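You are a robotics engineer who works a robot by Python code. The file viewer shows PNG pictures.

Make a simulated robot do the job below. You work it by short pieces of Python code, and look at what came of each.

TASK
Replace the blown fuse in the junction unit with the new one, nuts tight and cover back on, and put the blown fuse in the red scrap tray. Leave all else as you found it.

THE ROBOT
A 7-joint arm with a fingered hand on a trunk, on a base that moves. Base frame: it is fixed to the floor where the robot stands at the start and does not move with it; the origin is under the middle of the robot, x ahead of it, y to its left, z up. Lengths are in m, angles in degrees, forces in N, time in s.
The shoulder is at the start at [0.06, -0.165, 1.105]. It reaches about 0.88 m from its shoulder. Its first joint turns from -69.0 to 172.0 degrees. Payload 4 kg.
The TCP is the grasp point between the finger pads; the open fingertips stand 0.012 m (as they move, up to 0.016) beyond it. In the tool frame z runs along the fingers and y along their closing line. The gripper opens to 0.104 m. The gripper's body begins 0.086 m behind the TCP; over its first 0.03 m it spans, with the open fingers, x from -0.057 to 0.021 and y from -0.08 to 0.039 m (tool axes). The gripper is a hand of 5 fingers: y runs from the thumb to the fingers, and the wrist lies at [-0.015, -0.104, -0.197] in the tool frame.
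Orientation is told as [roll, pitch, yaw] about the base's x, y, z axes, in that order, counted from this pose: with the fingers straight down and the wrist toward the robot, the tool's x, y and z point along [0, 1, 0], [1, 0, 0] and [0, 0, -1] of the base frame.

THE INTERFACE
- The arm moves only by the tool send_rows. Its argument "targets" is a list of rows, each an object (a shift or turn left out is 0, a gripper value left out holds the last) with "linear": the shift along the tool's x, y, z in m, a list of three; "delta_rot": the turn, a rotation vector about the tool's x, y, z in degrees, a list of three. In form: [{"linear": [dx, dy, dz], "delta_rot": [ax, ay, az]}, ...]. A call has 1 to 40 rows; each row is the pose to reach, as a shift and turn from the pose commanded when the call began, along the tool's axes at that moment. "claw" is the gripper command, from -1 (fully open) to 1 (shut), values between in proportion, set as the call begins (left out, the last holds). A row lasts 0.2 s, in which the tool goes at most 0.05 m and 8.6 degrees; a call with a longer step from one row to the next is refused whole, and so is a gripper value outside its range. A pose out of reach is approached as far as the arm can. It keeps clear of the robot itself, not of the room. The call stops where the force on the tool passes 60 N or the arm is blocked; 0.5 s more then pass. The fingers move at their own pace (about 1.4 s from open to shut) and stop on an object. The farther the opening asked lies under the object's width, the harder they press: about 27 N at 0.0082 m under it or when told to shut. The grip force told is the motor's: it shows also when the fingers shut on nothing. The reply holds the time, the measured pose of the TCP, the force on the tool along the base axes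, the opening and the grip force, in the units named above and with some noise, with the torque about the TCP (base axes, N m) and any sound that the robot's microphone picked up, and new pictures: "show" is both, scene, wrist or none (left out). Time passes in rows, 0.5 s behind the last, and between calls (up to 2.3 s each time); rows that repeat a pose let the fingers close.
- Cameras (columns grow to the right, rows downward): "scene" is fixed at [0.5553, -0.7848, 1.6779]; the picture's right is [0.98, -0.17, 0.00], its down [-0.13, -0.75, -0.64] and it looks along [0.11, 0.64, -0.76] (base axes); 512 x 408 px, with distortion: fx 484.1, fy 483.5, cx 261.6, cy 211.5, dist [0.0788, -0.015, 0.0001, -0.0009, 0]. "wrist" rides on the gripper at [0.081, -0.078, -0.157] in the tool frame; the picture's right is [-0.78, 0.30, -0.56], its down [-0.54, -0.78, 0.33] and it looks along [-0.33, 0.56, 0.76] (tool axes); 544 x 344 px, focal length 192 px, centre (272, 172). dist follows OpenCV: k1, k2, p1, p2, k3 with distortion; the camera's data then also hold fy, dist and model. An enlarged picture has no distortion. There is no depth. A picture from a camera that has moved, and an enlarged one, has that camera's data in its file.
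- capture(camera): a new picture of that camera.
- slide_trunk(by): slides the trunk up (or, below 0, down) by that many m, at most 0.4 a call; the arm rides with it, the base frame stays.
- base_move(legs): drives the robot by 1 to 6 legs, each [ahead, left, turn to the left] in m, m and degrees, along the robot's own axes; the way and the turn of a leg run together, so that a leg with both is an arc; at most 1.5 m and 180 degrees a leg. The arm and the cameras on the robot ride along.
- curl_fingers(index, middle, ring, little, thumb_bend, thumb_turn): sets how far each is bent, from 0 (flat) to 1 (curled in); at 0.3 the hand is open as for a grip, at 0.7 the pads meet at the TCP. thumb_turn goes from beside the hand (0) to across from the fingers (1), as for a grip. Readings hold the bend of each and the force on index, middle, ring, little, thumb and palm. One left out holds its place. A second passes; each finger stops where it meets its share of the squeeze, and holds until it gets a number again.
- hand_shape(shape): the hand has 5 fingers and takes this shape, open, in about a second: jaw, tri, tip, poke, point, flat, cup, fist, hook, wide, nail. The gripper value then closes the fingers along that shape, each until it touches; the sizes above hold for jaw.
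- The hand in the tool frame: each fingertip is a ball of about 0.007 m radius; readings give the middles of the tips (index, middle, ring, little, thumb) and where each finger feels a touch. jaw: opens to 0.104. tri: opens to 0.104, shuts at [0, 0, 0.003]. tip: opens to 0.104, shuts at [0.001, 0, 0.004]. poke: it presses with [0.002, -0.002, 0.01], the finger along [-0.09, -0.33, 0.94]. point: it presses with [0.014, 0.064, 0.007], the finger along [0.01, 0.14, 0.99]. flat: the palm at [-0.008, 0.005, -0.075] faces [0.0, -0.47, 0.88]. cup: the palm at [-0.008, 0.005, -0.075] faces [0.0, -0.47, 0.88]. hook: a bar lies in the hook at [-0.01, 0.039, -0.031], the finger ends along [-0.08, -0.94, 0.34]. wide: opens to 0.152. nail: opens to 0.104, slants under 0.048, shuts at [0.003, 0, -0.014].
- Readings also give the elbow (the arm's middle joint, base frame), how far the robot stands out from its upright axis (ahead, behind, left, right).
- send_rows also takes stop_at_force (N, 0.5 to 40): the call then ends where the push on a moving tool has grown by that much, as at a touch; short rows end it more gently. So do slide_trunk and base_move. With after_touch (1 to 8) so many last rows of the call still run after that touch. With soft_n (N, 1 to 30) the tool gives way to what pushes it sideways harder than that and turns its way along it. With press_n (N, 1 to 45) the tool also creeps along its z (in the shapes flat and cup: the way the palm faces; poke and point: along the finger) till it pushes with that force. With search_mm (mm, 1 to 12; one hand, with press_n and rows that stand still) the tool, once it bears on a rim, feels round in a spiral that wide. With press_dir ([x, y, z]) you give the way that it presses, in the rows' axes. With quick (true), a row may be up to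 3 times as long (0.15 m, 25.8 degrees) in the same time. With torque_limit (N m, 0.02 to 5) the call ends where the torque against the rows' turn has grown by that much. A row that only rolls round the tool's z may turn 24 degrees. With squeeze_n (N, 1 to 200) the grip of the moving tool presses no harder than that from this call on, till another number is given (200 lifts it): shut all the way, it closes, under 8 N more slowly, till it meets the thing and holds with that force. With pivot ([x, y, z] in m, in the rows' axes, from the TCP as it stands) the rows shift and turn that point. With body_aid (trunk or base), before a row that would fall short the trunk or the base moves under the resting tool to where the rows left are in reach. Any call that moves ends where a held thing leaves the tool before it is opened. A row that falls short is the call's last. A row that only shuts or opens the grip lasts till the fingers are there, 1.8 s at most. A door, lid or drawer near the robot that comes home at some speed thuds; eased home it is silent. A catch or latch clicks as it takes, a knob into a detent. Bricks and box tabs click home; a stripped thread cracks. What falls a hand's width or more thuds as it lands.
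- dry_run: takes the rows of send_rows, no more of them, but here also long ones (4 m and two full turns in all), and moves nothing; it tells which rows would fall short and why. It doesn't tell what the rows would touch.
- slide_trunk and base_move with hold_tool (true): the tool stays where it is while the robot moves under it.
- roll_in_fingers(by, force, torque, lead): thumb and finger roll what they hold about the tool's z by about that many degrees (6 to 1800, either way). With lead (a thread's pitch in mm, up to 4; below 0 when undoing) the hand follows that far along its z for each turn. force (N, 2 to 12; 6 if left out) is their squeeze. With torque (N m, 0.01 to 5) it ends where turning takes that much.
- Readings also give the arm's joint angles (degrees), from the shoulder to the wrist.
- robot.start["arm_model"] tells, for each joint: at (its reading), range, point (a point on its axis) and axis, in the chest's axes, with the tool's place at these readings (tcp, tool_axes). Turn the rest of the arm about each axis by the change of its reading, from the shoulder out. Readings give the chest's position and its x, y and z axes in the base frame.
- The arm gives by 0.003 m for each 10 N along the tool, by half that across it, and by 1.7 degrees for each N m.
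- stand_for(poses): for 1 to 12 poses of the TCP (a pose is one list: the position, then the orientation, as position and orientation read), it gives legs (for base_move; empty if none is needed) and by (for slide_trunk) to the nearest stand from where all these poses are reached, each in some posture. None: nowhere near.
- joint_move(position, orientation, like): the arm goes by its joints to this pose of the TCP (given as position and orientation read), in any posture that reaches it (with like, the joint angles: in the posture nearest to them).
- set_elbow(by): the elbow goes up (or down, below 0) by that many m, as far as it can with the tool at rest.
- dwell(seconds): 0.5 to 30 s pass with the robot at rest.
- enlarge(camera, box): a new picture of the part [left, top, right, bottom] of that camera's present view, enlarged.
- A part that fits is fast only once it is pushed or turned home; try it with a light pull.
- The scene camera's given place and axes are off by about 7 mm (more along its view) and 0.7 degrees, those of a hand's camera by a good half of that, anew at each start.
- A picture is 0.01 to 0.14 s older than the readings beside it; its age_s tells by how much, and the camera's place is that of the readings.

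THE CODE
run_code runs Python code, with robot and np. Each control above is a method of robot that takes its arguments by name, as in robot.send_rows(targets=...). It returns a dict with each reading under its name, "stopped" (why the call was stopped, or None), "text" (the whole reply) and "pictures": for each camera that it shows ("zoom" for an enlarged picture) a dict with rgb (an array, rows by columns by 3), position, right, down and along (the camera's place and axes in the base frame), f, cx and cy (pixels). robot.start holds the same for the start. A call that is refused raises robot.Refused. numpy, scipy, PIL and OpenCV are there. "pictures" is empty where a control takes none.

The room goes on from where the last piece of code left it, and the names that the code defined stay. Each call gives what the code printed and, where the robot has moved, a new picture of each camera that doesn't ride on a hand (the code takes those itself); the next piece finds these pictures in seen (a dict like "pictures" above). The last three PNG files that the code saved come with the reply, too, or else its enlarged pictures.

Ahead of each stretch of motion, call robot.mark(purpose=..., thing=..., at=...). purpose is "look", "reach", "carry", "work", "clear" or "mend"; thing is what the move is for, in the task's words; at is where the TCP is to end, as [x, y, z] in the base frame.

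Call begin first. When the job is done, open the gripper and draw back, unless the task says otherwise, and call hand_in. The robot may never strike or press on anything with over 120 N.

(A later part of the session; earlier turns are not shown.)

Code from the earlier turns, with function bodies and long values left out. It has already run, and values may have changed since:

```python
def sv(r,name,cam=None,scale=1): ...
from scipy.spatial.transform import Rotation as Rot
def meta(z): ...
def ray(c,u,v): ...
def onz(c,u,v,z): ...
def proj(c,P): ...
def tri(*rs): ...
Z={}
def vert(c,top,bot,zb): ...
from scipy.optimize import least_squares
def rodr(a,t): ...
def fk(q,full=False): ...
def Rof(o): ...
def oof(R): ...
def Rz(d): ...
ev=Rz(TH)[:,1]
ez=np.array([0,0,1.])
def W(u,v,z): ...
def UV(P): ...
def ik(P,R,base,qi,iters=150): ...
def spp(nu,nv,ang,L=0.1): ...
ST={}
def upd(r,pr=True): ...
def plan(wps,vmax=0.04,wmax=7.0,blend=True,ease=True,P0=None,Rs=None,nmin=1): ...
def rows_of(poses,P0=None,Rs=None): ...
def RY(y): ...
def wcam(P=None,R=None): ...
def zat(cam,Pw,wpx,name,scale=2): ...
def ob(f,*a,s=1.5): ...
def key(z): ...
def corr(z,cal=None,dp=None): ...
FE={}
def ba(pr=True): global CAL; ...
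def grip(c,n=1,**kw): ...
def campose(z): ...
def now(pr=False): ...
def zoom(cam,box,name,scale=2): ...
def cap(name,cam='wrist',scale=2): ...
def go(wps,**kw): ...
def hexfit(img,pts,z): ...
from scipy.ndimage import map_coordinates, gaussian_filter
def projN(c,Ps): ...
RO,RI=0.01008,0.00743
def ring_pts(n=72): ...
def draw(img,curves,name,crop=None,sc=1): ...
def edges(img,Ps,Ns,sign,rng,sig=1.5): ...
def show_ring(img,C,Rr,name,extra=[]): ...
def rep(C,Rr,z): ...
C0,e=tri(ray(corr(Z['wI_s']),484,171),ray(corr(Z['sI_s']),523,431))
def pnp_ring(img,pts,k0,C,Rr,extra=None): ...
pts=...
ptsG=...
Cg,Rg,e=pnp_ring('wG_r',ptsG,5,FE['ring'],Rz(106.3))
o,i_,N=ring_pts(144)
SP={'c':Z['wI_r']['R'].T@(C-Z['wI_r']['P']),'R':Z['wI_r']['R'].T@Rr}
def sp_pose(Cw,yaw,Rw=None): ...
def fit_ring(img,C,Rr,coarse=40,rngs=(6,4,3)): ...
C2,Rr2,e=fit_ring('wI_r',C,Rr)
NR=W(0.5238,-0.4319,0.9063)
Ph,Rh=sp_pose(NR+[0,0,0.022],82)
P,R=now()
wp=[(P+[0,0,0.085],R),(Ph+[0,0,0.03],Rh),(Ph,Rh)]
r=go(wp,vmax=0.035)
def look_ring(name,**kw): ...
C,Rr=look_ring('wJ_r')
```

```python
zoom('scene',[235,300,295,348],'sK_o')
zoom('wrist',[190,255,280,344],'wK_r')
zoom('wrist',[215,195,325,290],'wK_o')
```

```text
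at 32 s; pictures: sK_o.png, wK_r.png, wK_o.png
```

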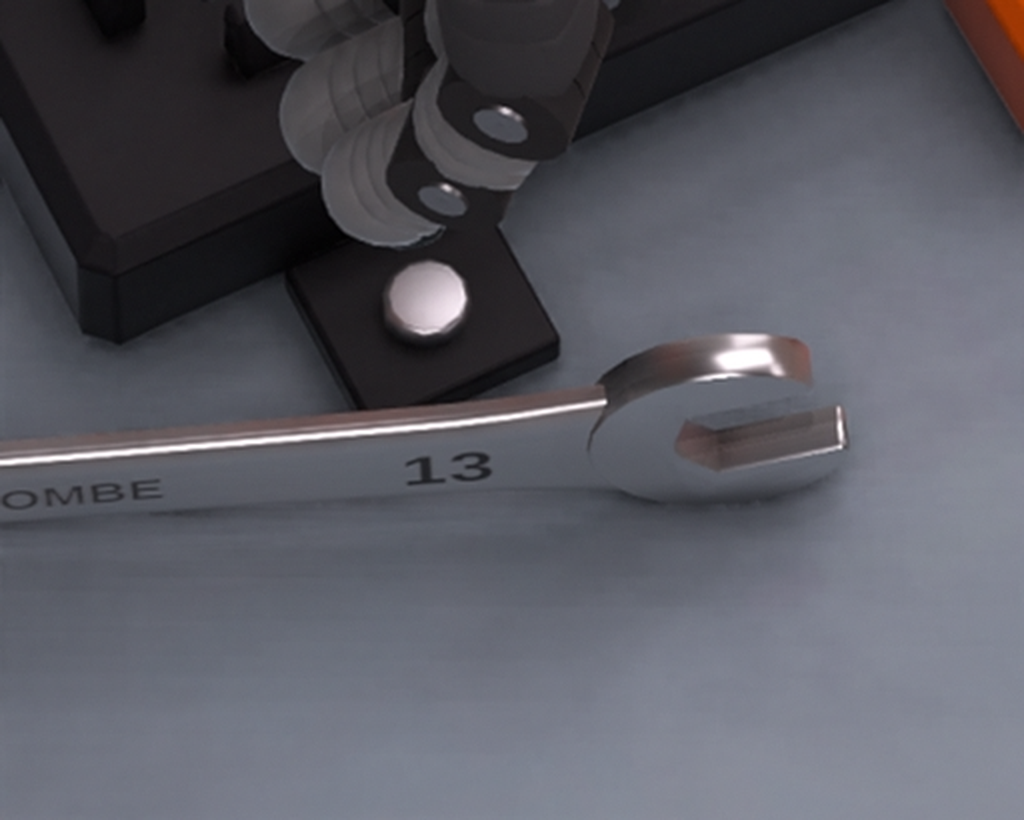

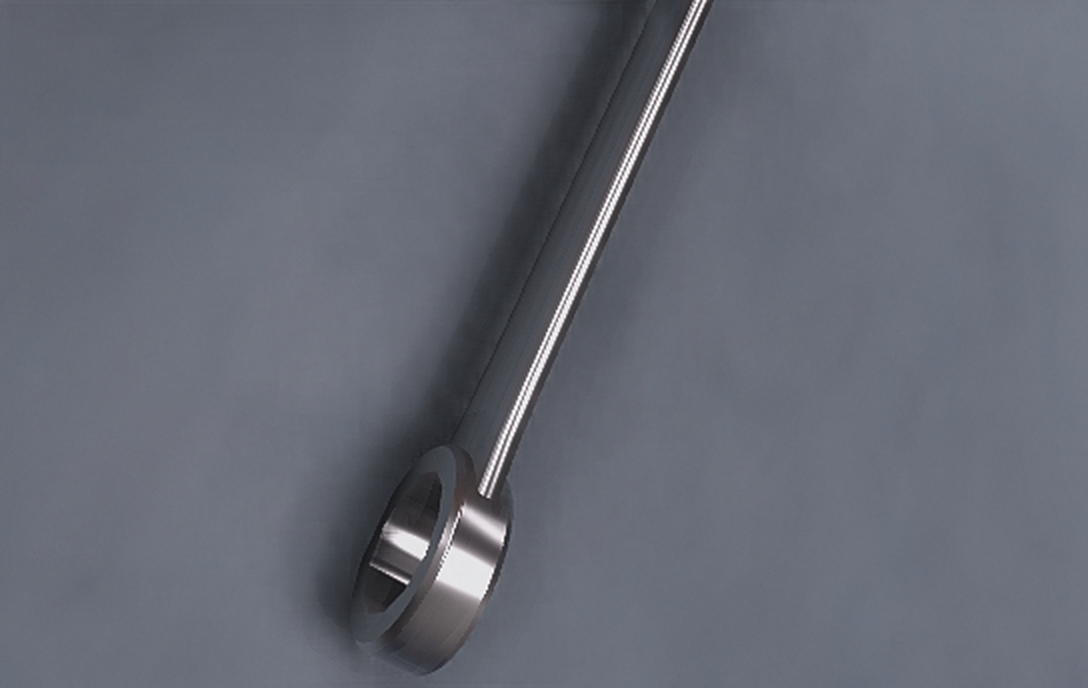

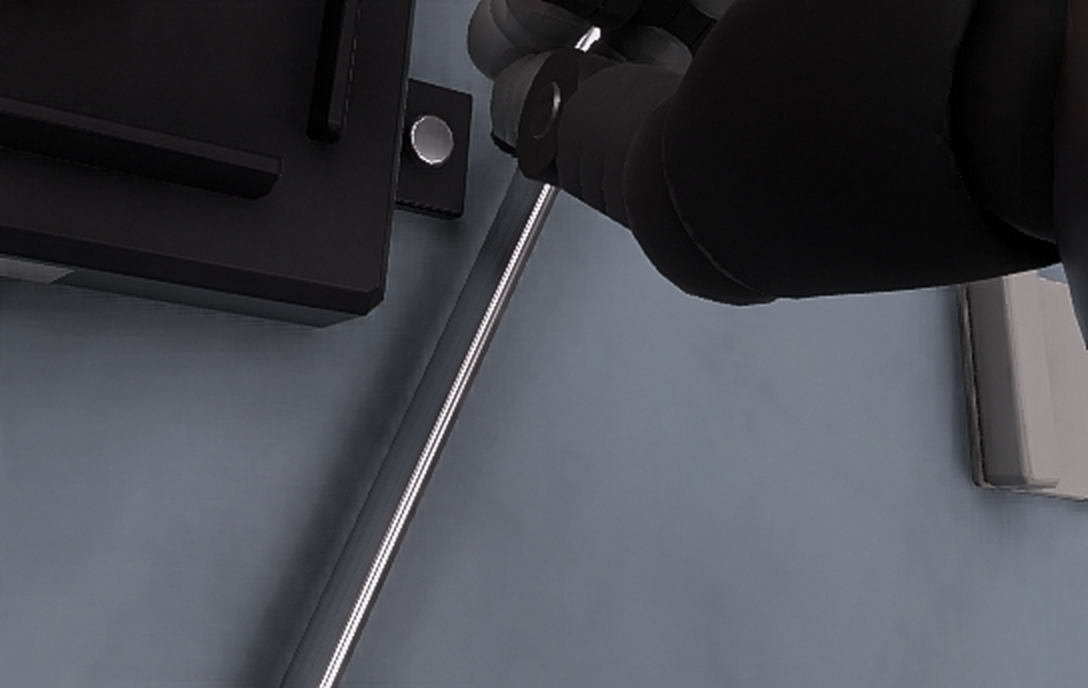

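```python
ob('sR',('wJ_r',543,420)); ob('rivR',('wK_o',433,139),s=2)
ba(False)
print({k:UV(FE[k]) for k in ('sL','sR','rivR','ring','G','E','plate','bar1','bar2')})
obs=[('sK',(0,0,0.0045),(141,458)),('wK_r',(0,0,-0.0045),(403,545)),('sK',(-0.0492,0,0.0027),(367,433)),('sK',(-0.0866,0,0.0027),(543,418))]
def spT(x): return x[:3],Rot.from_euler('xyz',x[3:],degrees=True).as_matrix()
def res(x):
    C,R=spT(x); r=[proj(corr(Z[i]),C+R@np.array(p))-q for i,p,q in obs]
    for i,qs in (('wK_o',[(550,185),(327,685)]),('wK_r',[(702,0),(487,490)])):
        a,b=projN(corr(Z[i]),np.array([C+R@[-0.02,-0.0065,0],C+R@[-0.12,-0.0065,0]])); n=np.array([a[1]-b[1],b[0]-a[0]]);n/=np.linalg.norm(n)
        r.append([0.5*(np.array(q)-a)@n for q in qs])
    return np.r_[np.concatenate(r),(x[3]+90)/2,(x[4]-1.3)*2]
s=least_squares(res,np.r_[W(0.39,-0.52,0.862),-90,1,178],x_scale=[1e-3]*3+[1]*3); print(s.x,UV(s.x[:3]),s.fun.round(1))
Cs,Rs_=spT(s.x); Pm=Cs+Rs_@[-0.078,0,0]; print('grip',UV(Pm),'open end',UV(Cs+Rs_@[-0.152,0,0]),'top normal',Rs_[:,2])
cc=corr(Z['sK_o']); print('corner',UV(onz(cc,118,343,0.852)),'tab',UV(onz(cc,560,350,0.854)),UV(onz(cc,365,415,0.854)))
yw=s.x[5]-90
now()
go([(ST['P']+[0,0,0.03],RY(1)),(Pm+[0,0,0.06],RY(yw)),(Pm+[0,0,0.005],RY(yw))],dry=True)
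```

```text
{'sL': array([ 0.5237, -0.3198,  0.914 ]), 'sR': array([ 0.5236, -0.4322,  0.9146]), 'rivR': array([ 0.5055, -0.5188,  0.8593]), 'ring': array([ 0.4857, -0.6406,  0.8743]), 'G': array([ 0.4849, -0.6898,  0.8729]), 'E': array([ 0.485 , -0.7272,  0.8728]), 'plate': array([ 0.5095, -0.7542,  0.8571]), 'bar1': array([ 0.5095, -0.6774,  0.8667]), 'bar2': array([ 0.5096, -0.7557,  0.8679])}
[  0.5101  -0.3641   0.8611 -90.478    1.4592 174.2523] [ 0.3874 -0.4926  0.8611] [-3.   0.7  1.1 -2.9 -0.5 -0.6 -3.4  0.4  1.1 -0.9 -0.  -0.3 -0.2  0.3]
grip [ 0.4597 -0.5219  0.8631] open end [ 0.5283 -0.5496  0.8649] top normal [-0.0999 -0.995  -0.0083]
corner [ 0.474  -0.5051  0.852 ] tab [ 0.517  -0.5285  0.854 ] [ 0.4943 -0.526   0.854 ]
15 every row is in reach
fingertips at the last pose, as now bent (base frame): [[0.584, -0.368, 0.861], [0.601, -0.371, 0.862], [0.618, -0.371, 0.865], [0.633, -0.372, 0.878], [0.59, -0.376, 0.863]]
at 32 s; pictures: scene
```

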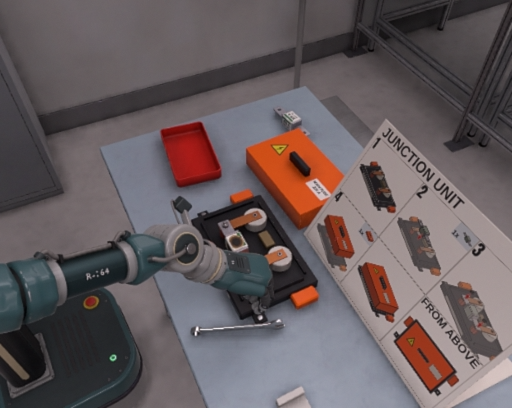

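```python
Pm=Cs+Rs_@[-0.045,0,0]; Pm[2]=0.8655
robot.mark(purpose='mend',thing='spanner that slipped out',at=Pm.round(4).tolist())
r=go([(ST['P']+[0,0,0.02],RY(15)),(Pm+[0,0,0.065],RY(yw-10)),(Pm+[0,0,0.028],RY(yw))],wmax=8,claw=0.6)
print(r['fingertips'])
cap('wL')
zat('wrist',Pm+Rs_@[0.01,0,0],170,'wL_s')
```

```text
t 36.1 P [0.558, -0.3691, 0.8903] uv [ 0.432  -0.5109  0.8903] o [0.0, -0.3, 84.6] F [-0.2, 0.1, 0.1] T [-0.02, 0.0, -0.03] w 0.0208 ff 0.1 stop None
    ["joints allow a turn about the tool's z of: [50.0, -110.0]"]
    err mm [ 3.1 -0.5 -3.2] q [74.6, 96.5, -103.6, 84.4, 137.7, -60.3, -99.6]
    settled err mm [ 1.7 -1.3 -2.6] [ 0.27 -0.15  0.04]
[[0.0051, 0.0173, 0.0041], [-0.0117, 0.0167, 0.0045], [-0.0279, 0.0178, 0.0007], [-0.0428, 0.0199, -0.0124], [0.0006, -0.0176, 0.0025]]
at 36 s; pictures: scene, wL.png, wL_s.png
```

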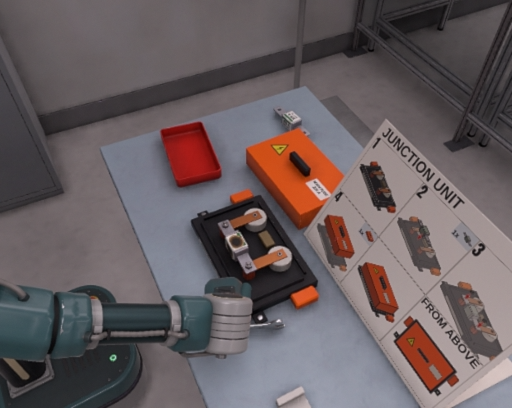

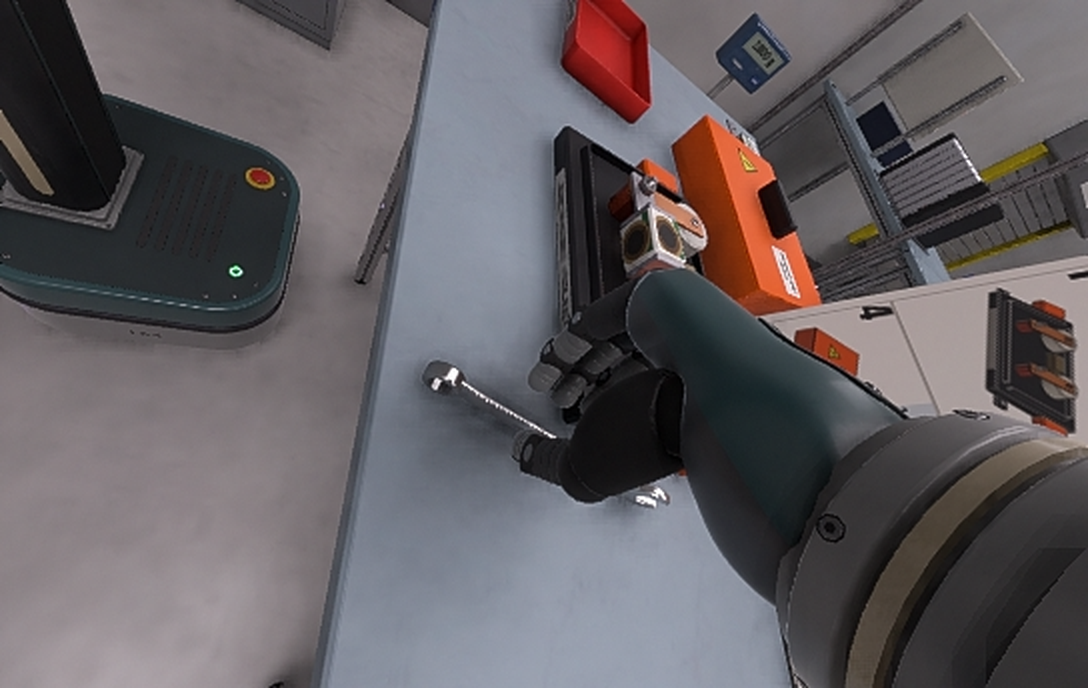

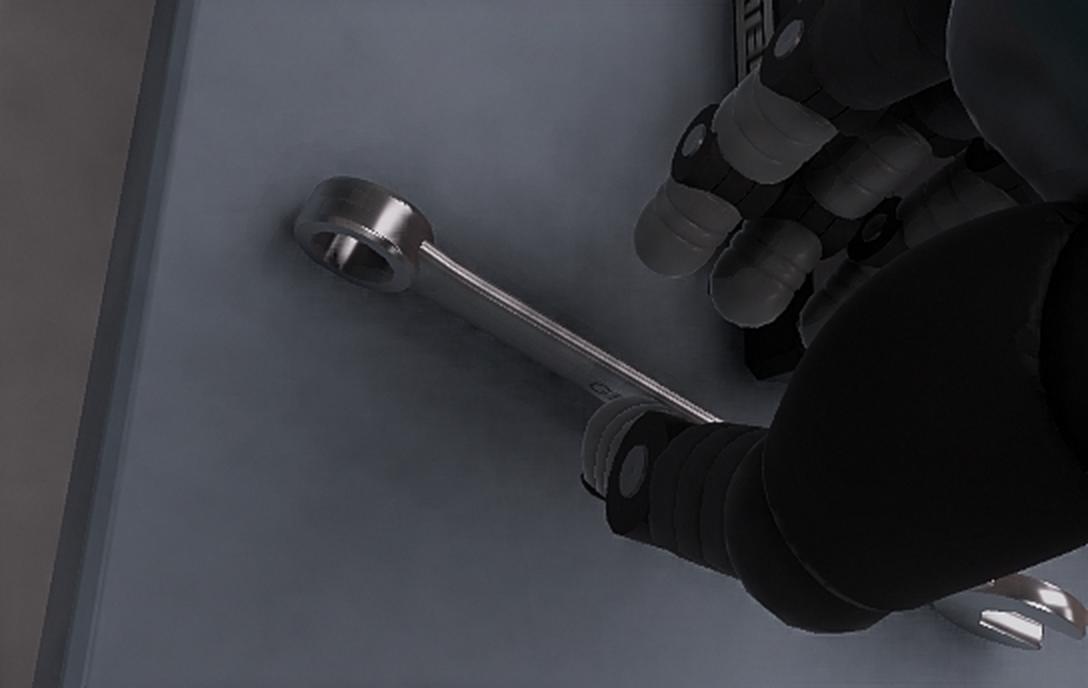

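```python
obs+=[('wL_s',(0,0,0.0045),(353,255)),('wL_s',(-0.0492,0,0.0027),(601,390))]
s=least_squares(res,s.x,x_scale=[1e-3]*3+[1]*3); print(s.x,UV(s.x[:3]),s.fun.round(1))
Cs,Rs_=spT(s.x); Pm=Cs+Rs_@[-0.045,0,0]; print(UV(Pm)); Pm[2]=0.866; yw=s.x[5]-90
r=go([(Pm,RY(yw+2))],vmax=0.008,stop_at_force=3)
if r['stopped'] is None:
    r=grip(1.0,squeeze_n=10)
    print(r['finger forces'],r['fingertips'])
zat('wrist',Pm+Rs_@[0.01,0,0],170,'wM_s')
```

```text
[  0.5102  -0.3639   0.8615 -89.2628   1.2744 174.0524] [ 0.3875 -0.4925  0.8615] [-3.2 -1.   1.5 -3.4 -0.5 -1.1 -3.2  0.6 -0.9  1.5 -0.9 -1.2  0.6 -0.9 -0.3 -0.2  0.4 -0.1]
[ 0.4291 -0.5095  0.8625]
t 37.9 P [0.5537, -0.3687, 0.8671] uv [ 0.428  -0.5093  0.8671] o [0.1, 0.1, 86.0] F [-0.5, -0.1, -0.2] T [0.06, -0.04, 0.03] w 0.0208 ff 0.0 stop stopped in row 5: the force on the tool changed by as much as was asked; the commanded pose now lies on the row's line, as far along as the tool got
    ['touch: [-, -, [-0.0334, 0.0293, -0.0062], -, -]', "joints allow a turn about the tool's z of: [50.0, -110.0]", "stopped in row 5: the force on the tool changed by as much as was asked; the commanded pose now lies on the row's line, as far along as the tool got"]
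    err mm [-1.2 -0.1  1.1] q [72.7, 94.1, -105.7, 82.4, 139.9, -58.6, -103.6]
    settled err mm [-1.1  0.4  2.5] [-0.07  0.18 -0.3 ]
at 38 s; pictures: scene, wM_s.png
```

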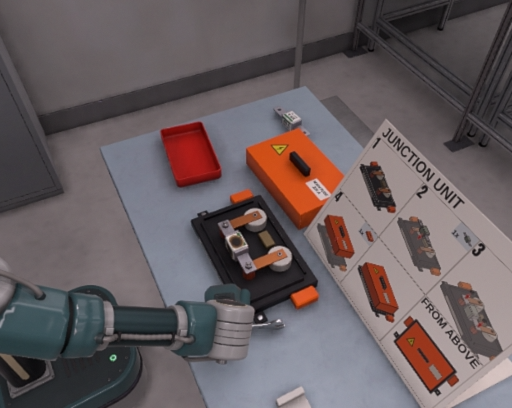

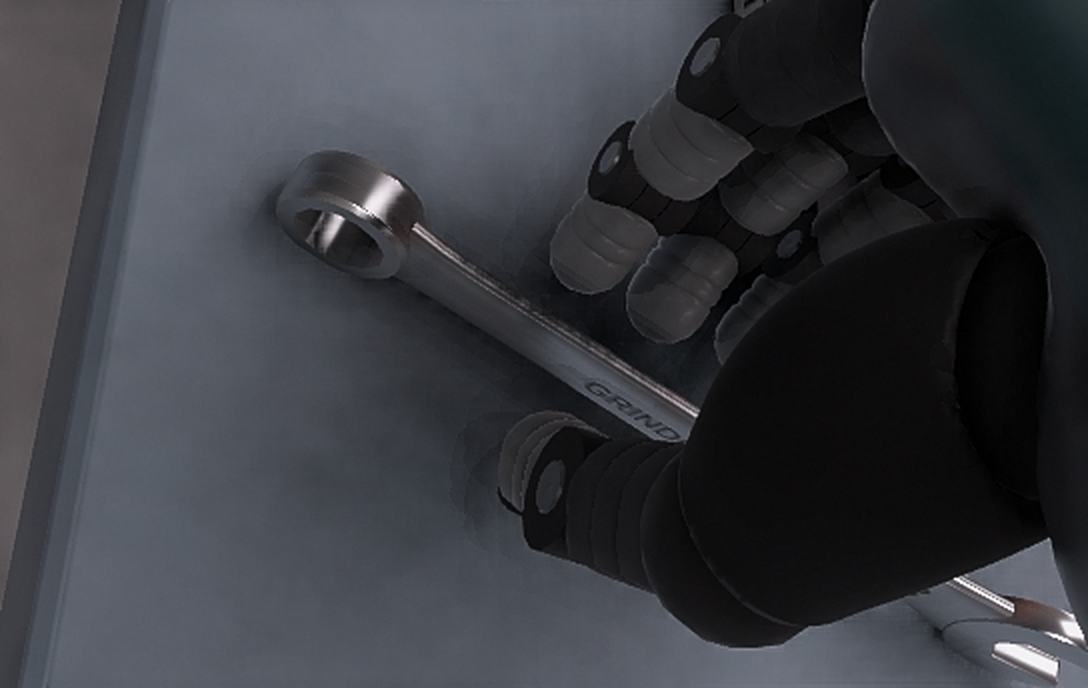

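```python
P,R=now()
Pt=Cs+Rs_@[-0.043,0,0]; Pt[2]=0.866
r=go([(Pt,R)],vmax=0.002,claw=0.75,nmin=2)
r=grip(1.0,squeeze_n=10)
print(r['finger forces'],r['fingertips'])
zat('wrist',Pm+Rs_@[0.01,0,0],170,'wM_s')
```

```text
t 39.3 P [0.5533, -0.3688, 0.8672] uv [ 0.4276 -0.5093  0.8672] o [0.2, 0.1, 86.0] F [0.2, -0.1, 0.4] T [0.0, 0.01, -0.02] w 0.0106 ff 0.0 stop stopped in row 2: the held thing left the tool; the commanded pose is now the measured one
    ["joints allow a turn about the tool's z of: [50.0, -110.0]", 'stopped in row 2: the held thing left the tool; the commanded pose is now the measured one']
    err mm [ 0.4 -0.4  1.2] q [72.7, 94.2, -105.7, 82.5, 139.8, -58.6, -103.5]
    settled err mm [ 0.6 -0.   2.5] [-0.03  0.07  0.01]
t 40.2 P [0.5534, -0.369, 0.8671] uv [ 0.4276 -0.5095  0.8671] o [0.2, 0.1, 86.0] F [-0.2, 0.1, -0.1] T [0.0, -0.02, 0.0] w 0.0 ff 9.7 stop None
    ['mean force: [-0.15, 0.12, 0.01]', 'touch: [[0.0065, 0.0019, 0.005], [-0.0101, 0.0003, 0.0032], [-0.027, -0.0015, 0.0015], -, [0.0002, -0.0032, 0.0032]]', "joints allow a turn about the tool's z of: [50.0, -110.0]"]
[4.6, 0.9, 1.6, 0.1, 7.1, 0.0] [[0.0052, 0.0071, 0.0053], [-0.011, 0.0062, 0.0035], [-0.0274, 0.0044, 0.0], [-0.0426, 0.0043, -0.0123], [0.0, -0.0084, 0.0027]]
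at 40 s; pictures: scene, wM_s.png
```

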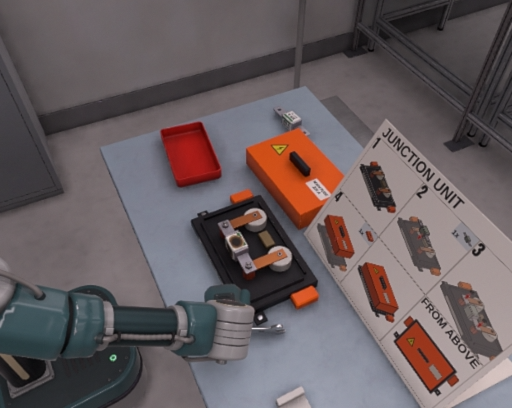

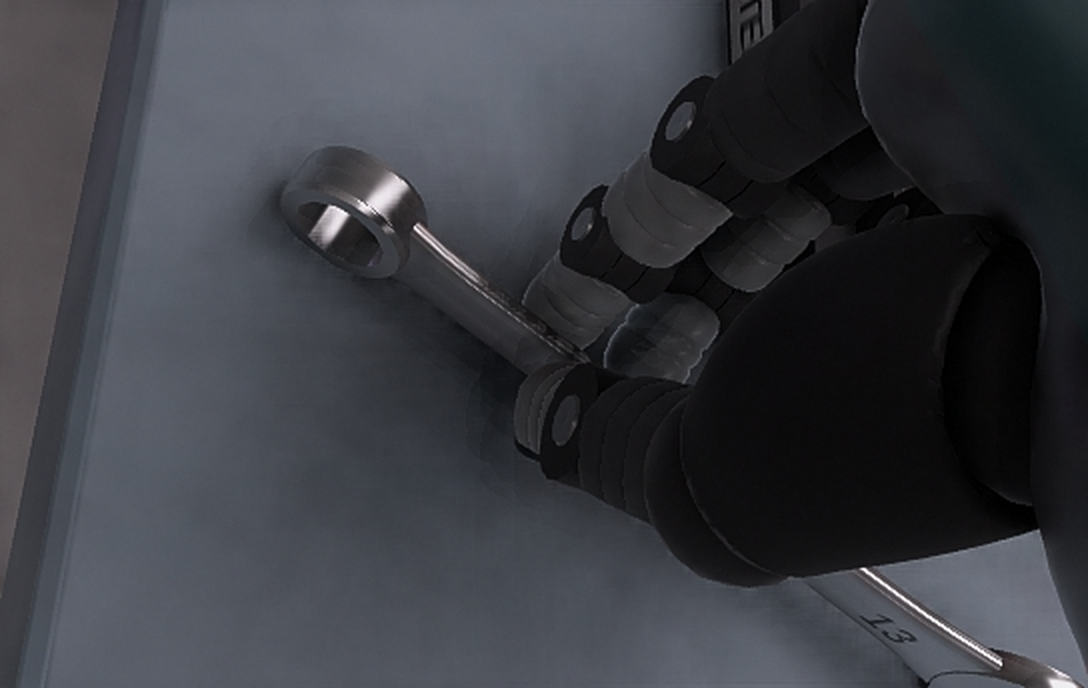

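```python
P,R=now()
robot.mark(purpose='mend',thing='spanner back onto its rest',at=W(0.477,-0.69,0.878).round(4).tolist())
r=go([(P+[0,0,0.012]-0.004*ev,R)],vmax=0.006)
print(r['finger forces'],r['fingertips'])
zat('wrist',Pm+Rs_@[0.01,0,0]+[0,0,0.012],190,'wN_s')
zat('scene',Cs+Rs_@[-0.12,0,0],100,'sN_s')
```

```text
t 41.5 P [0.5554, -0.3733, 0.8795] uv [ 0.4283 -0.5142  0.8795] o [0.2, 0.1, 86.0] F [0.8, -0.2, -0.6] T [0.01, 0.01, -0.01] w 0.0 ff 10.0 stop None
    ['touch: [[0.0073, 0.0019, 0.0031], [-0.0106, 0.0012, 0.0045], [-0.0274, -0.0016, 0.0028], -, [0.0002, -0.0018, 0.0032]]', "joints allow a turn about the tool's z of: [50.0, -110.0]"]
    err mm [ 0.7 -0.9 -0.9] q [73.2, 95.2, -104.2, 82.8, 138.5, -60.5, -102.2]
    settled err mm [ 0.5 -0.  -1.1] [-0.08 -0.03 -0.04]
[6.5, 2.1, 0.8, 0.0, 9.4, 0.0] [[0.006, 0.007, 0.0035], [-0.0105, 0.0061, 0.0035], [-0.0274, 0.0044, 0.0], [-0.0421, 0.0031, -0.0124], [0.0016, -0.0083, 0.003]]
at 42 s; pictures: scene, wN_s.png, sN_s.png
```

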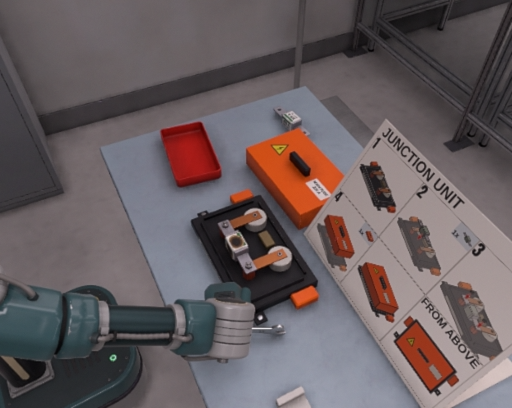

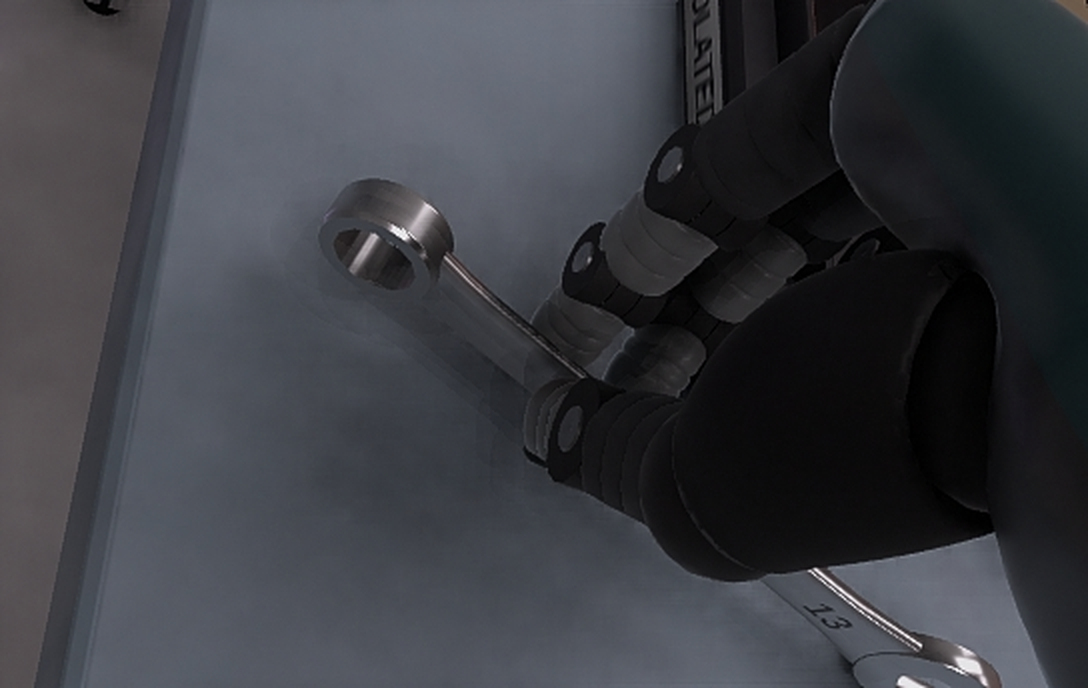

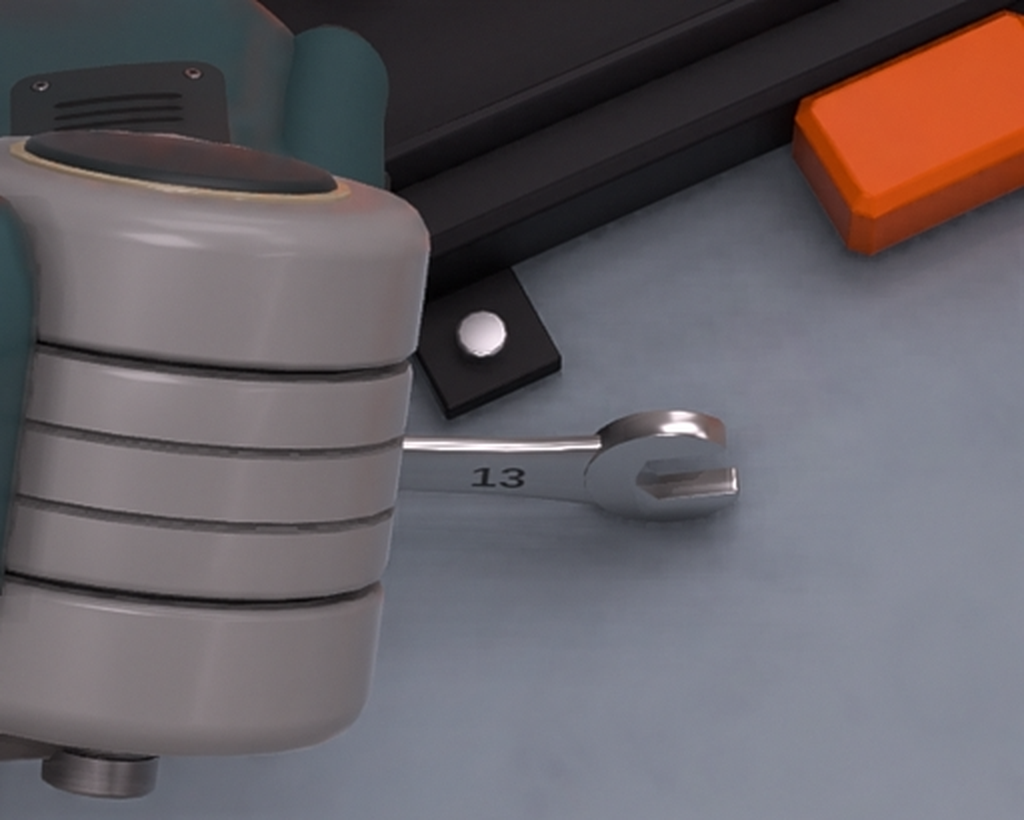

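```python
def onplane(img,p,C,n):
    o,d=ray(corr(Z[img]),*p); return o+d*((C-o)@n)/(d@n)
L13=Rs_.T@(onplane('sK_o',(448,468),Cs+Rs_[:,2]*0.0022,Rs_[:,2])-Cs); print('13',L13)
for p in [(678,447),(845,447),(812,385),(590,450),(720,503)]: print(Rs_.T@(onplane('sK_o',p,Cs+Rs_[:,2]*0.0035,Rs_[:,2])-Cs))
P13,e=tri(ray(corr(Z['wN_s']),829,617),ray(corr(Z['sN_s']),498,477)); print(UV(P13),e,'was',UV(Cs+Rs_@L13))
def fit_sp(obs,x0,pri=(3,30,30)):
    def rr(x):
        C,R=spT(x); return np.r_[np.concatenate([proj(corr(Z[i]),C+R@np.array(p))-q for i,p,q in obs]),(x[3:]-x0[3:])/pri]
    s=least_squares(rr,x0,x_scale=[1e-3]*3+[1]*3); print('spanner',UV(s.x[:3]),s.x[3:].round(1),s.fun.round(1)); return spT(s.x)
Cn,Rn=fit_sp([('wN_s',(0,0,0.0045),(373,259)),('wN_s',L13,(829,617)),('sN_s',L13,(498,477))],s.x+[0,0,.012,0,0,0])
P,R=now(); print(R.T@(Cn-P),R.T@(Cn+Rn@[-0.045,0,0]-P),R.T@(Cn+Rn@[-0.075,0,0]-P),UV(Cn+Rn@[-0.152,0,0]))
```

```text
13 [-0.1198  0.001   0.0022]
[-0.1446 -0.0023  0.0035]
[-0.1628  0.0006  0.0035]
[-0.159  -0.0139  0.0035]
[-0.1351 -0.0031  0.0035]
[-0.1493  0.0113  0.0035]
[ 0.4936 -0.5491  0.8674] [0.00012506493649614122, 0.00012506493649630393] was [ 0.4975 -0.5399  0.8632]
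spanner [ 0.3875 -0.4944  0.8782] [-89.3  -4.7 170.1] [-0.  -0.  -0.4  0.6 -0.  -0.6  0.  -0.2 -0.1]
[0.0448 0.0033 0.0013] [ 0.0002 -0.001   0.0049] [-0.0296 -0.004   0.0072] [ 0.5235 -0.5613  0.8657]
at 42 s; pictures: none, as the robot has not moved
```

```python
P,R=now()
ax=-Rn[:,0].copy(); ax[2]=0; ax/=np.linalg.norm(ax); pp=np.cross(ez,ax)
P1=P-0.013*pp; P1[2]=0.867
r=go([(P-0.011*pp,R),(P1,R)],vmax=0.007)
r=grip(0.87)
zat('wrist',ST['P']-0.01*ax+0.02*ax,200,'wO_s')
zat('scene',Cs+Rs_@[-0.12,0,0]-0.02*pp,100,'sO_s')
```

```text
t 42.7 P [0.5553, -0.3841, 0.8676] uv [ 0.4252 -0.5245  0.8676] o [0.1, 0.1, 86.0] F [-0.3, -0.6, 0.6] T [-0.03, -0.04, 0.05] w 0.0 ff 9.9 stop None
    ['touch: [[0.0066, 0.0023, 0.0043], [-0.0105, 0.0, 0.0026], [-0.0273, -0.001, 0.001], -, [0.001, -0.0032, 0.0035]]', "joints allow a turn about the tool's z of: [60.0, -100.0]"]
    err mm [2.4 1.2 0.6] q [72.1, 94.3, -105.6, 79.8, 141.1, -60.5, -106.0]
    settled err mm [1.3 0.6 1.6] [ 0.15 -0.16  0.1 ]
t 44.1 P [0.5534, -0.386, 0.868] uv [ 0.4228 -0.5258  0.868 ] o [0.2, 0.1, 86.0] F [0.2, 0.9, 0.2] T [0.01, -0.03, -0.01] w 0.0075 ff 0.0 stop None
    ['mean force: [0.31, 0.12, 0.27]', "joints allow a turn about the tool's z of: [60.0, -100.0]"]
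at 44 s; pictures: scene, wO_s.png, sO_s.png
```

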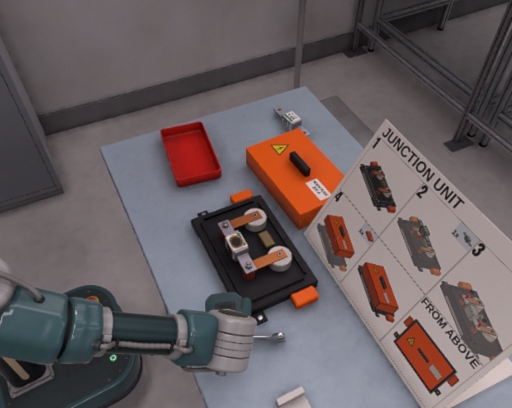

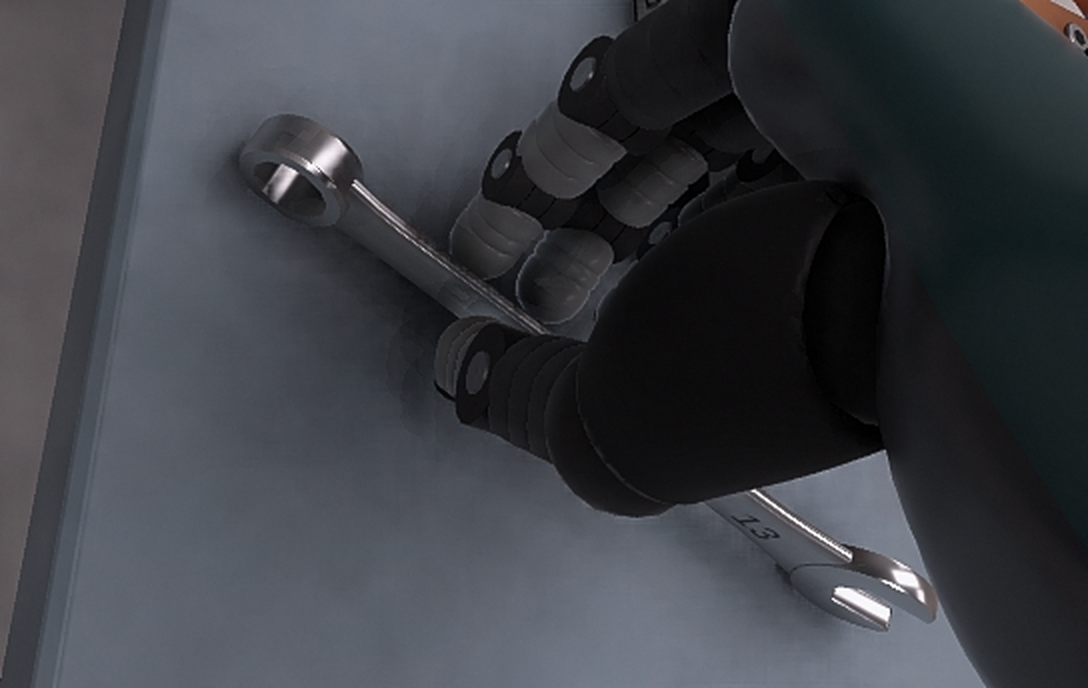

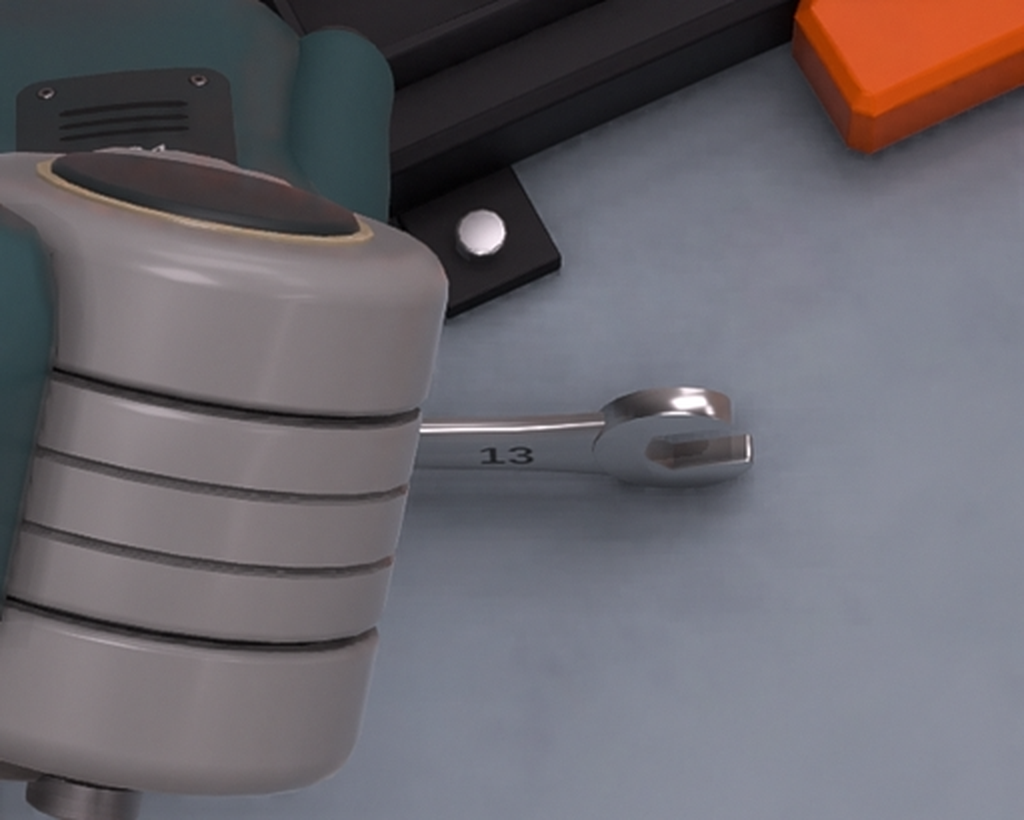

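```python
Cn,Rn=fit_sp([('wO_s',(0,0,0.0045),(289,190)),('wO_s',L13,(755,527)),('sO_s',L13,(506,456))],np.r_[Cn-0.013*pp-[0,0,.016],-90,1.3,170.1])
P,R=now()
Pt=Cn+Rn@[-0.077,0,0]; print(UV(Pt),R.T@(Pt-P)); Pt[2]+=0.0025
Pt=Pt+R[:,1]*0.0005
r=go([(Pt,R)],vmax=0.012)
r=grip(1.0,squeeze_n=14)
print(r['finger forces'],r['fingertips'])
P,R=now()
r=go([(P+[0,0,0.035],R)],vmax=0.015)
print(r['finger forces'],r['fingertips'])
zoom('wrist',[170,140,370,266],'wP_s')
zat('scene',Cn+Rn@[-0.12,0,0]+[0,0,0.035],100,'sP_s')
```

```text
spanner [ 0.3834 -0.5051  0.8615] [-90.    0.8 169.5] [-0.   0.  -1.4  2.2 -0.1 -2.2  0.  -0.  -0. ]
[ 0.4522 -0.5397  0.8626] [-0.0321 -0.0046  0.0041]
t 45.5 P [0.5869, -0.3926, 0.8657] uv [ 0.4531 -0.5415  0.8657] o [0.2, 0.1, 86.0] F [0.2, -0.3, -0.4] T [0.0, 0.03, 0.01] w 0.0077 ff 0.0 stop None
    ["joints allow a turn about the tool's z of: [60.0, -90.0]"]
    err mm [ 1.4 -2.   0.6] q [71.9, 89.0, -105.0, 71.2, 143.3, -63.7, -107.8]
    settled err mm [ 0.1 -1.   1.4] [ 0.02 -0.07 -0.08]
t 46.4 P [0.5867, -0.393, 0.8654] uv [ 0.4528 -0.5419  0.8654] o [0.2, 0.1, 86.0] F [-0.3, -0.3, 0.4] T [-0.01, 0.01, 0.08] w 0.0008 ff 14.0 stop None
    ['mean force: [-0.23, 0.32, 0.57]', 'touch: [[0.0053, 0.0025, 0.0036], [-0.0094, 0.0002, 0.0034], [-0.0271, -0.0017, 0.0009], -, [-0.0014, -0.0025, 0.003]]', "joints allow a turn about the tool's z of: [60.0, -90.0]"]
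[6.2, 1.8, 1.7, 0.1, 9.7, 0.0] [[0.0059, 0.0086, 0.0042], [-0.0108, 0.007, 0.0031], [-0.0282, 0.0044, 0.0018], [-0.0414, 0.0057, -0.0126], [0.0001, -0.0077, 0.0028]]
t 47.6 P [0.5859, -0.3932, 0.902] uv [ 0.452  -0.5418  0.902 ] o [0.2, 0.2, 86.0] F [-0.9, -0.5, -0.9] T [-0.01, 0.01, 0.0] w 0.0005 ff 14.0 stop None
    ['touch: [[0.0085, 0.0045, 0.0041], [-0.0101, 0.0014, 0.0029], [-0.0271, -0.0026, 0.0], -, [0.0004, -0.0017, 0.0032]]', "joints allow a turn about the tool's z of: [60.0, -100.0]"]
    err mm [ 0.4 -1.1  0.8] q [74.4, 92.1, -100.9, 74.5, 138.3, -67.3, -102.3]
    settled err mm [-0.2  0.3 -0. ] [-0.05 -0.08 -0.04]
[8.4, 2.3, 2.1, 0.1, 12.5, 0.0] [[0.0067, 0.0077, 0.0033], [-0.011, 0.0059, 0.0026], [-0.0279, 0.003, 0.0], [-0.0417, 0.0044, -0.012], [0.0018, -0.0065, 0.0032]]
at 48 s; pictures: scene, wP_s.png, sP_s.png
```

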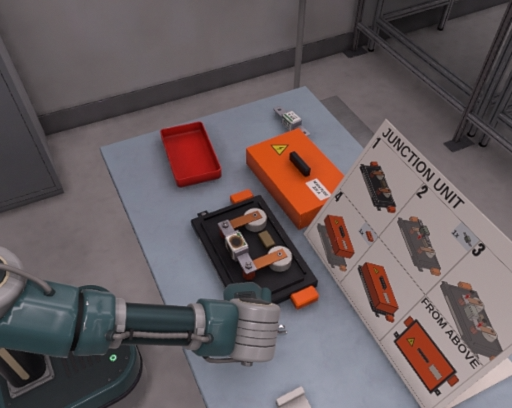

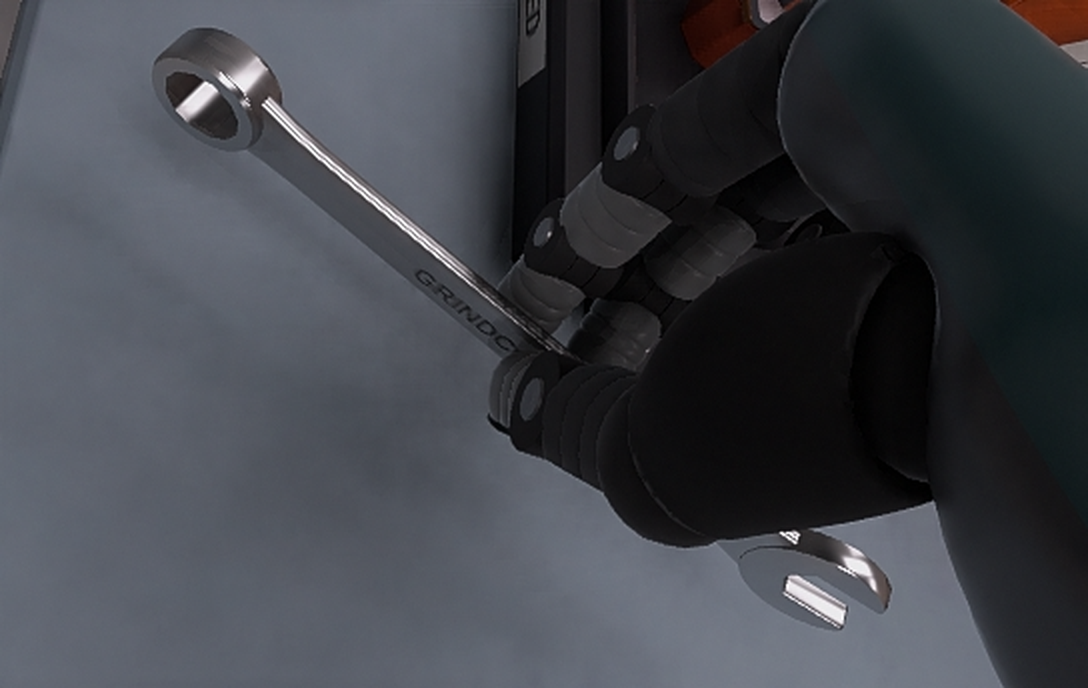

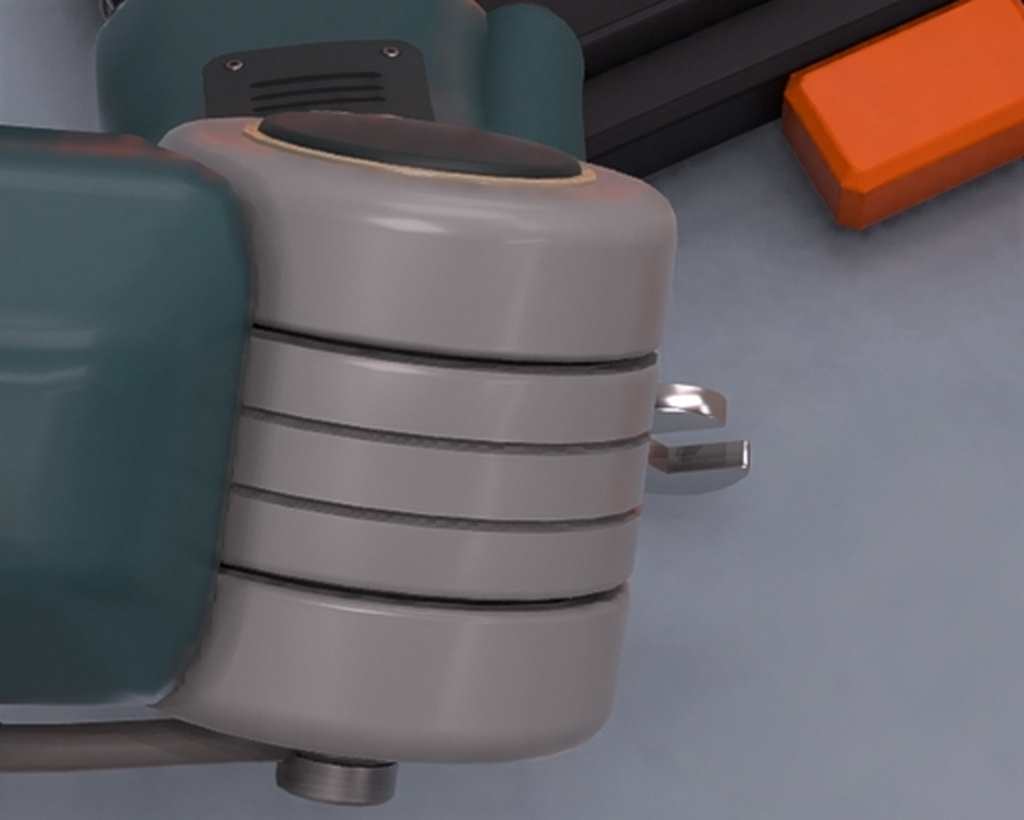

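```python
Lp=np.array([-0.1628,0.0006,0.0035])
Cn,Rn=fit_sp([('wP_s',(0,0,0.0045),(202,105)),('wP_s',(-0.0492,0,0.0022),(425,279)),('wP_s',Lp,(846,627)),('sP_s',Lp,(747,469))],np.r_[Cn+[0,0,.035],-90,1.3,168.5])
P,R=now(); IH=(R.T@(Cn-P),R.T@Rn); print(IH[0],R.T@(Cn+Rn@[-0.077,0,0]-P))
for a in (20,26,32):
    Rw=Rot.from_euler('xyz',[-90+a,0,106.3],degrees=True).as_matrix()
    low=Rw@[0,0.0065,-0.002]
    Cw=W(0.478,-0.641,0.8675+0.002)-low
    Rt=Rw@IH[1].T; Pt=Cw-Rt@IH[0]
    print(a,UV(Pt),oof(Rt),'normal',UV(Rw[:,2]),[UV(Pt+Rt@np.array(f)).round(4) for f in ST['r']['fingertips']])
    go([(Pt+[0,0,0.03],Rt),(Pt,Rt)],dry=True)
```

```text
spanner [ 0.3852 -0.5015  0.8955] [-88.1   1.7 166.5] [ 0.   2.   1.9 -1.3 -2.9  3.8 -1.9 -3.4  0.6  0.  -0.1]
[0.0759 0.0131 0.0058] [-0.      0.0007  0.0035]
20 [ 0.4788 -0.7182  0.8798] [ 4.7948 17.7754 26.0888] normal [-0.9397  0.      0.342 ] [array([ 0.484 , -0.7102,  0.8748]), array([ 0.4851, -0.728 ,  0.8746]), array([ 0.4856, -0.7452,  0.8766]), array([ 0.4927, -0.759 ,  0.8865]), array([ 0.4714, -0.7174,  0.8789])]
12 every row is in reach
fingertips at the last pose, as now bent (base frame): [[0.665, -0.545, 0.873], [0.671, -0.562, 0.874], [0.676, -0.579, 0.876], [0.687, -0.59, 0.886], [0.655, -0.557, 0.878]]
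26 [ 0.4799 -0.7182  0.8796] [ 5.9068 23.6847 26.483 ] normal [-0.8988 -0.      0.4384] [array([ 0.4845, -0.7102,  0.8742]), array([ 0.4856, -0.728 ,  0.8739]), array([ 0.4863, -0.7452,  0.8758]), array([ 0.4944, -0.759 ,  0.8849]), array([ 0.4724, -0.7174,  0.8795])]
12 would fall short: row 12 (row 12: the arm is stretched; short by 0.007 m and 0.0 degrees; the last pose is in reach with the trunk moved by -0.05 m; with body_aid the robot looks for a place from which the rows are in reach)
fingertips at the last pose, as now bent (base frame): [[0.665, -0.545, 0.873], [0.671, -0.562, 0.873], [0.677, -0.578, 0.875], [0.688, -0.59, 0.884], [0.656, -0.556, 0.879]]
32 [ 0.4809 -0.7182  0.8794] [ 7.1244 29.5853 27.0296] normal [-0.848   0.      0.5299] [array([ 0.485 , -0.7102,  0.8735]), array([ 0.486, -0.728,  0.873]), array([ 0.4869, -0.7452,  0.8749]), array([ 0.4959, -0.759 ,  0.8831]), array([ 0.4735, -0.7174,  0.88  ])]
12 would fall short: row 10, 11, 12 (row 10: the arm is stretched; short by 0.004 m and 1.0 degrees; no clear posture reaches the last pose from here; it does with the base 0.0 m ahead and -0.1 to the left; it does with the tool turned by [-8.0, -28.0, 8.0] degrees about the base axes; with body_aid the robot looks for a place from which the rows are in reach)
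fingertips at the last pose, as now bent (base frame): [[0.665, -0.545, 0.872], [0.672, -0.562, 0.872], [0.677, -0.578, 0.874], [0.69, -0.589, 0.883], [0.657, -0.556, 0.88]]
at 48 s; pictures: scene
```

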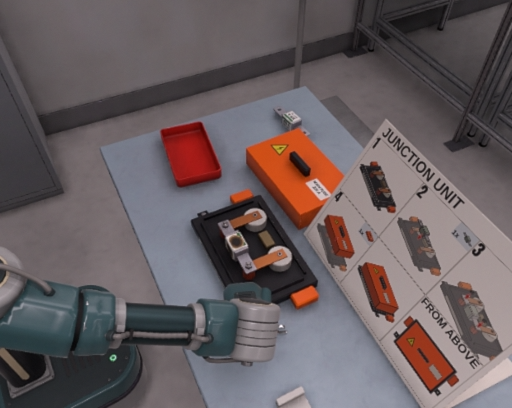

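```python
a=21
Rw=Rot.from_euler('xyz',[-90+a,0,106.3],degrees=True).as_matrix()
Cw=W(0.477,-0.641,0.8675)-Rw@[0,0.0065,-0.002]
Rt=Rw@IH[1].T; Pt=Cw-Rt@IH[0]
r=go([(Pt+[0,0,0.03]+0.02*ev,Rt),(Pt+[0,0,0.007],Rt)],vmax=0.03,wmax=6)
print(r['finger forces'],r['fingertips'])
zoom('wrist',[170,140,370,266],'wQ_s')
zoom('scene',[240,340,325,408],'sQ_s')
```

```text
t 50.6 P [0.6638, -0.5566, 0.8833] uv [ 0.4809 -0.7205  0.8833] o [5.0, 18.7, 26.5] F [0.0, 0.5, -1.5] T [0.05, -0.02, 0.04] w 0.0003 ff 14.1 stop None
    ['touch: [[0.0059, 0.0048, 0.0039], [-0.0099, 0.0014, 0.0032], [-0.0273, -0.002, -0.0001], -, [-0.0007, -0.002, 0.0035]]', "joints allow a turn about the tool's z of: [130.0, 0.0]"]
    err mm [ 3.5 -1.4 -1.5] q [67.5, 73.6, -96.6, 25.9, 132.4, -66.7, -62.0]
    settled err mm [ 2.6 -0.8 -1. ] [-0.05 -0.16  0.12]
[8.6, 2.6, 2.1, 0.0, 12.9, 0.0] [[0.0059, 0.0081, 0.0035], [-0.011, 0.0059, 0.0026], [-0.0279, 0.003, 0.0], [-0.0417, 0.0044, -0.012], [0.0003, -0.0067, 0.003]]
at 51 s; pictures: scene, wQ_s.png, sQ_s.png
```

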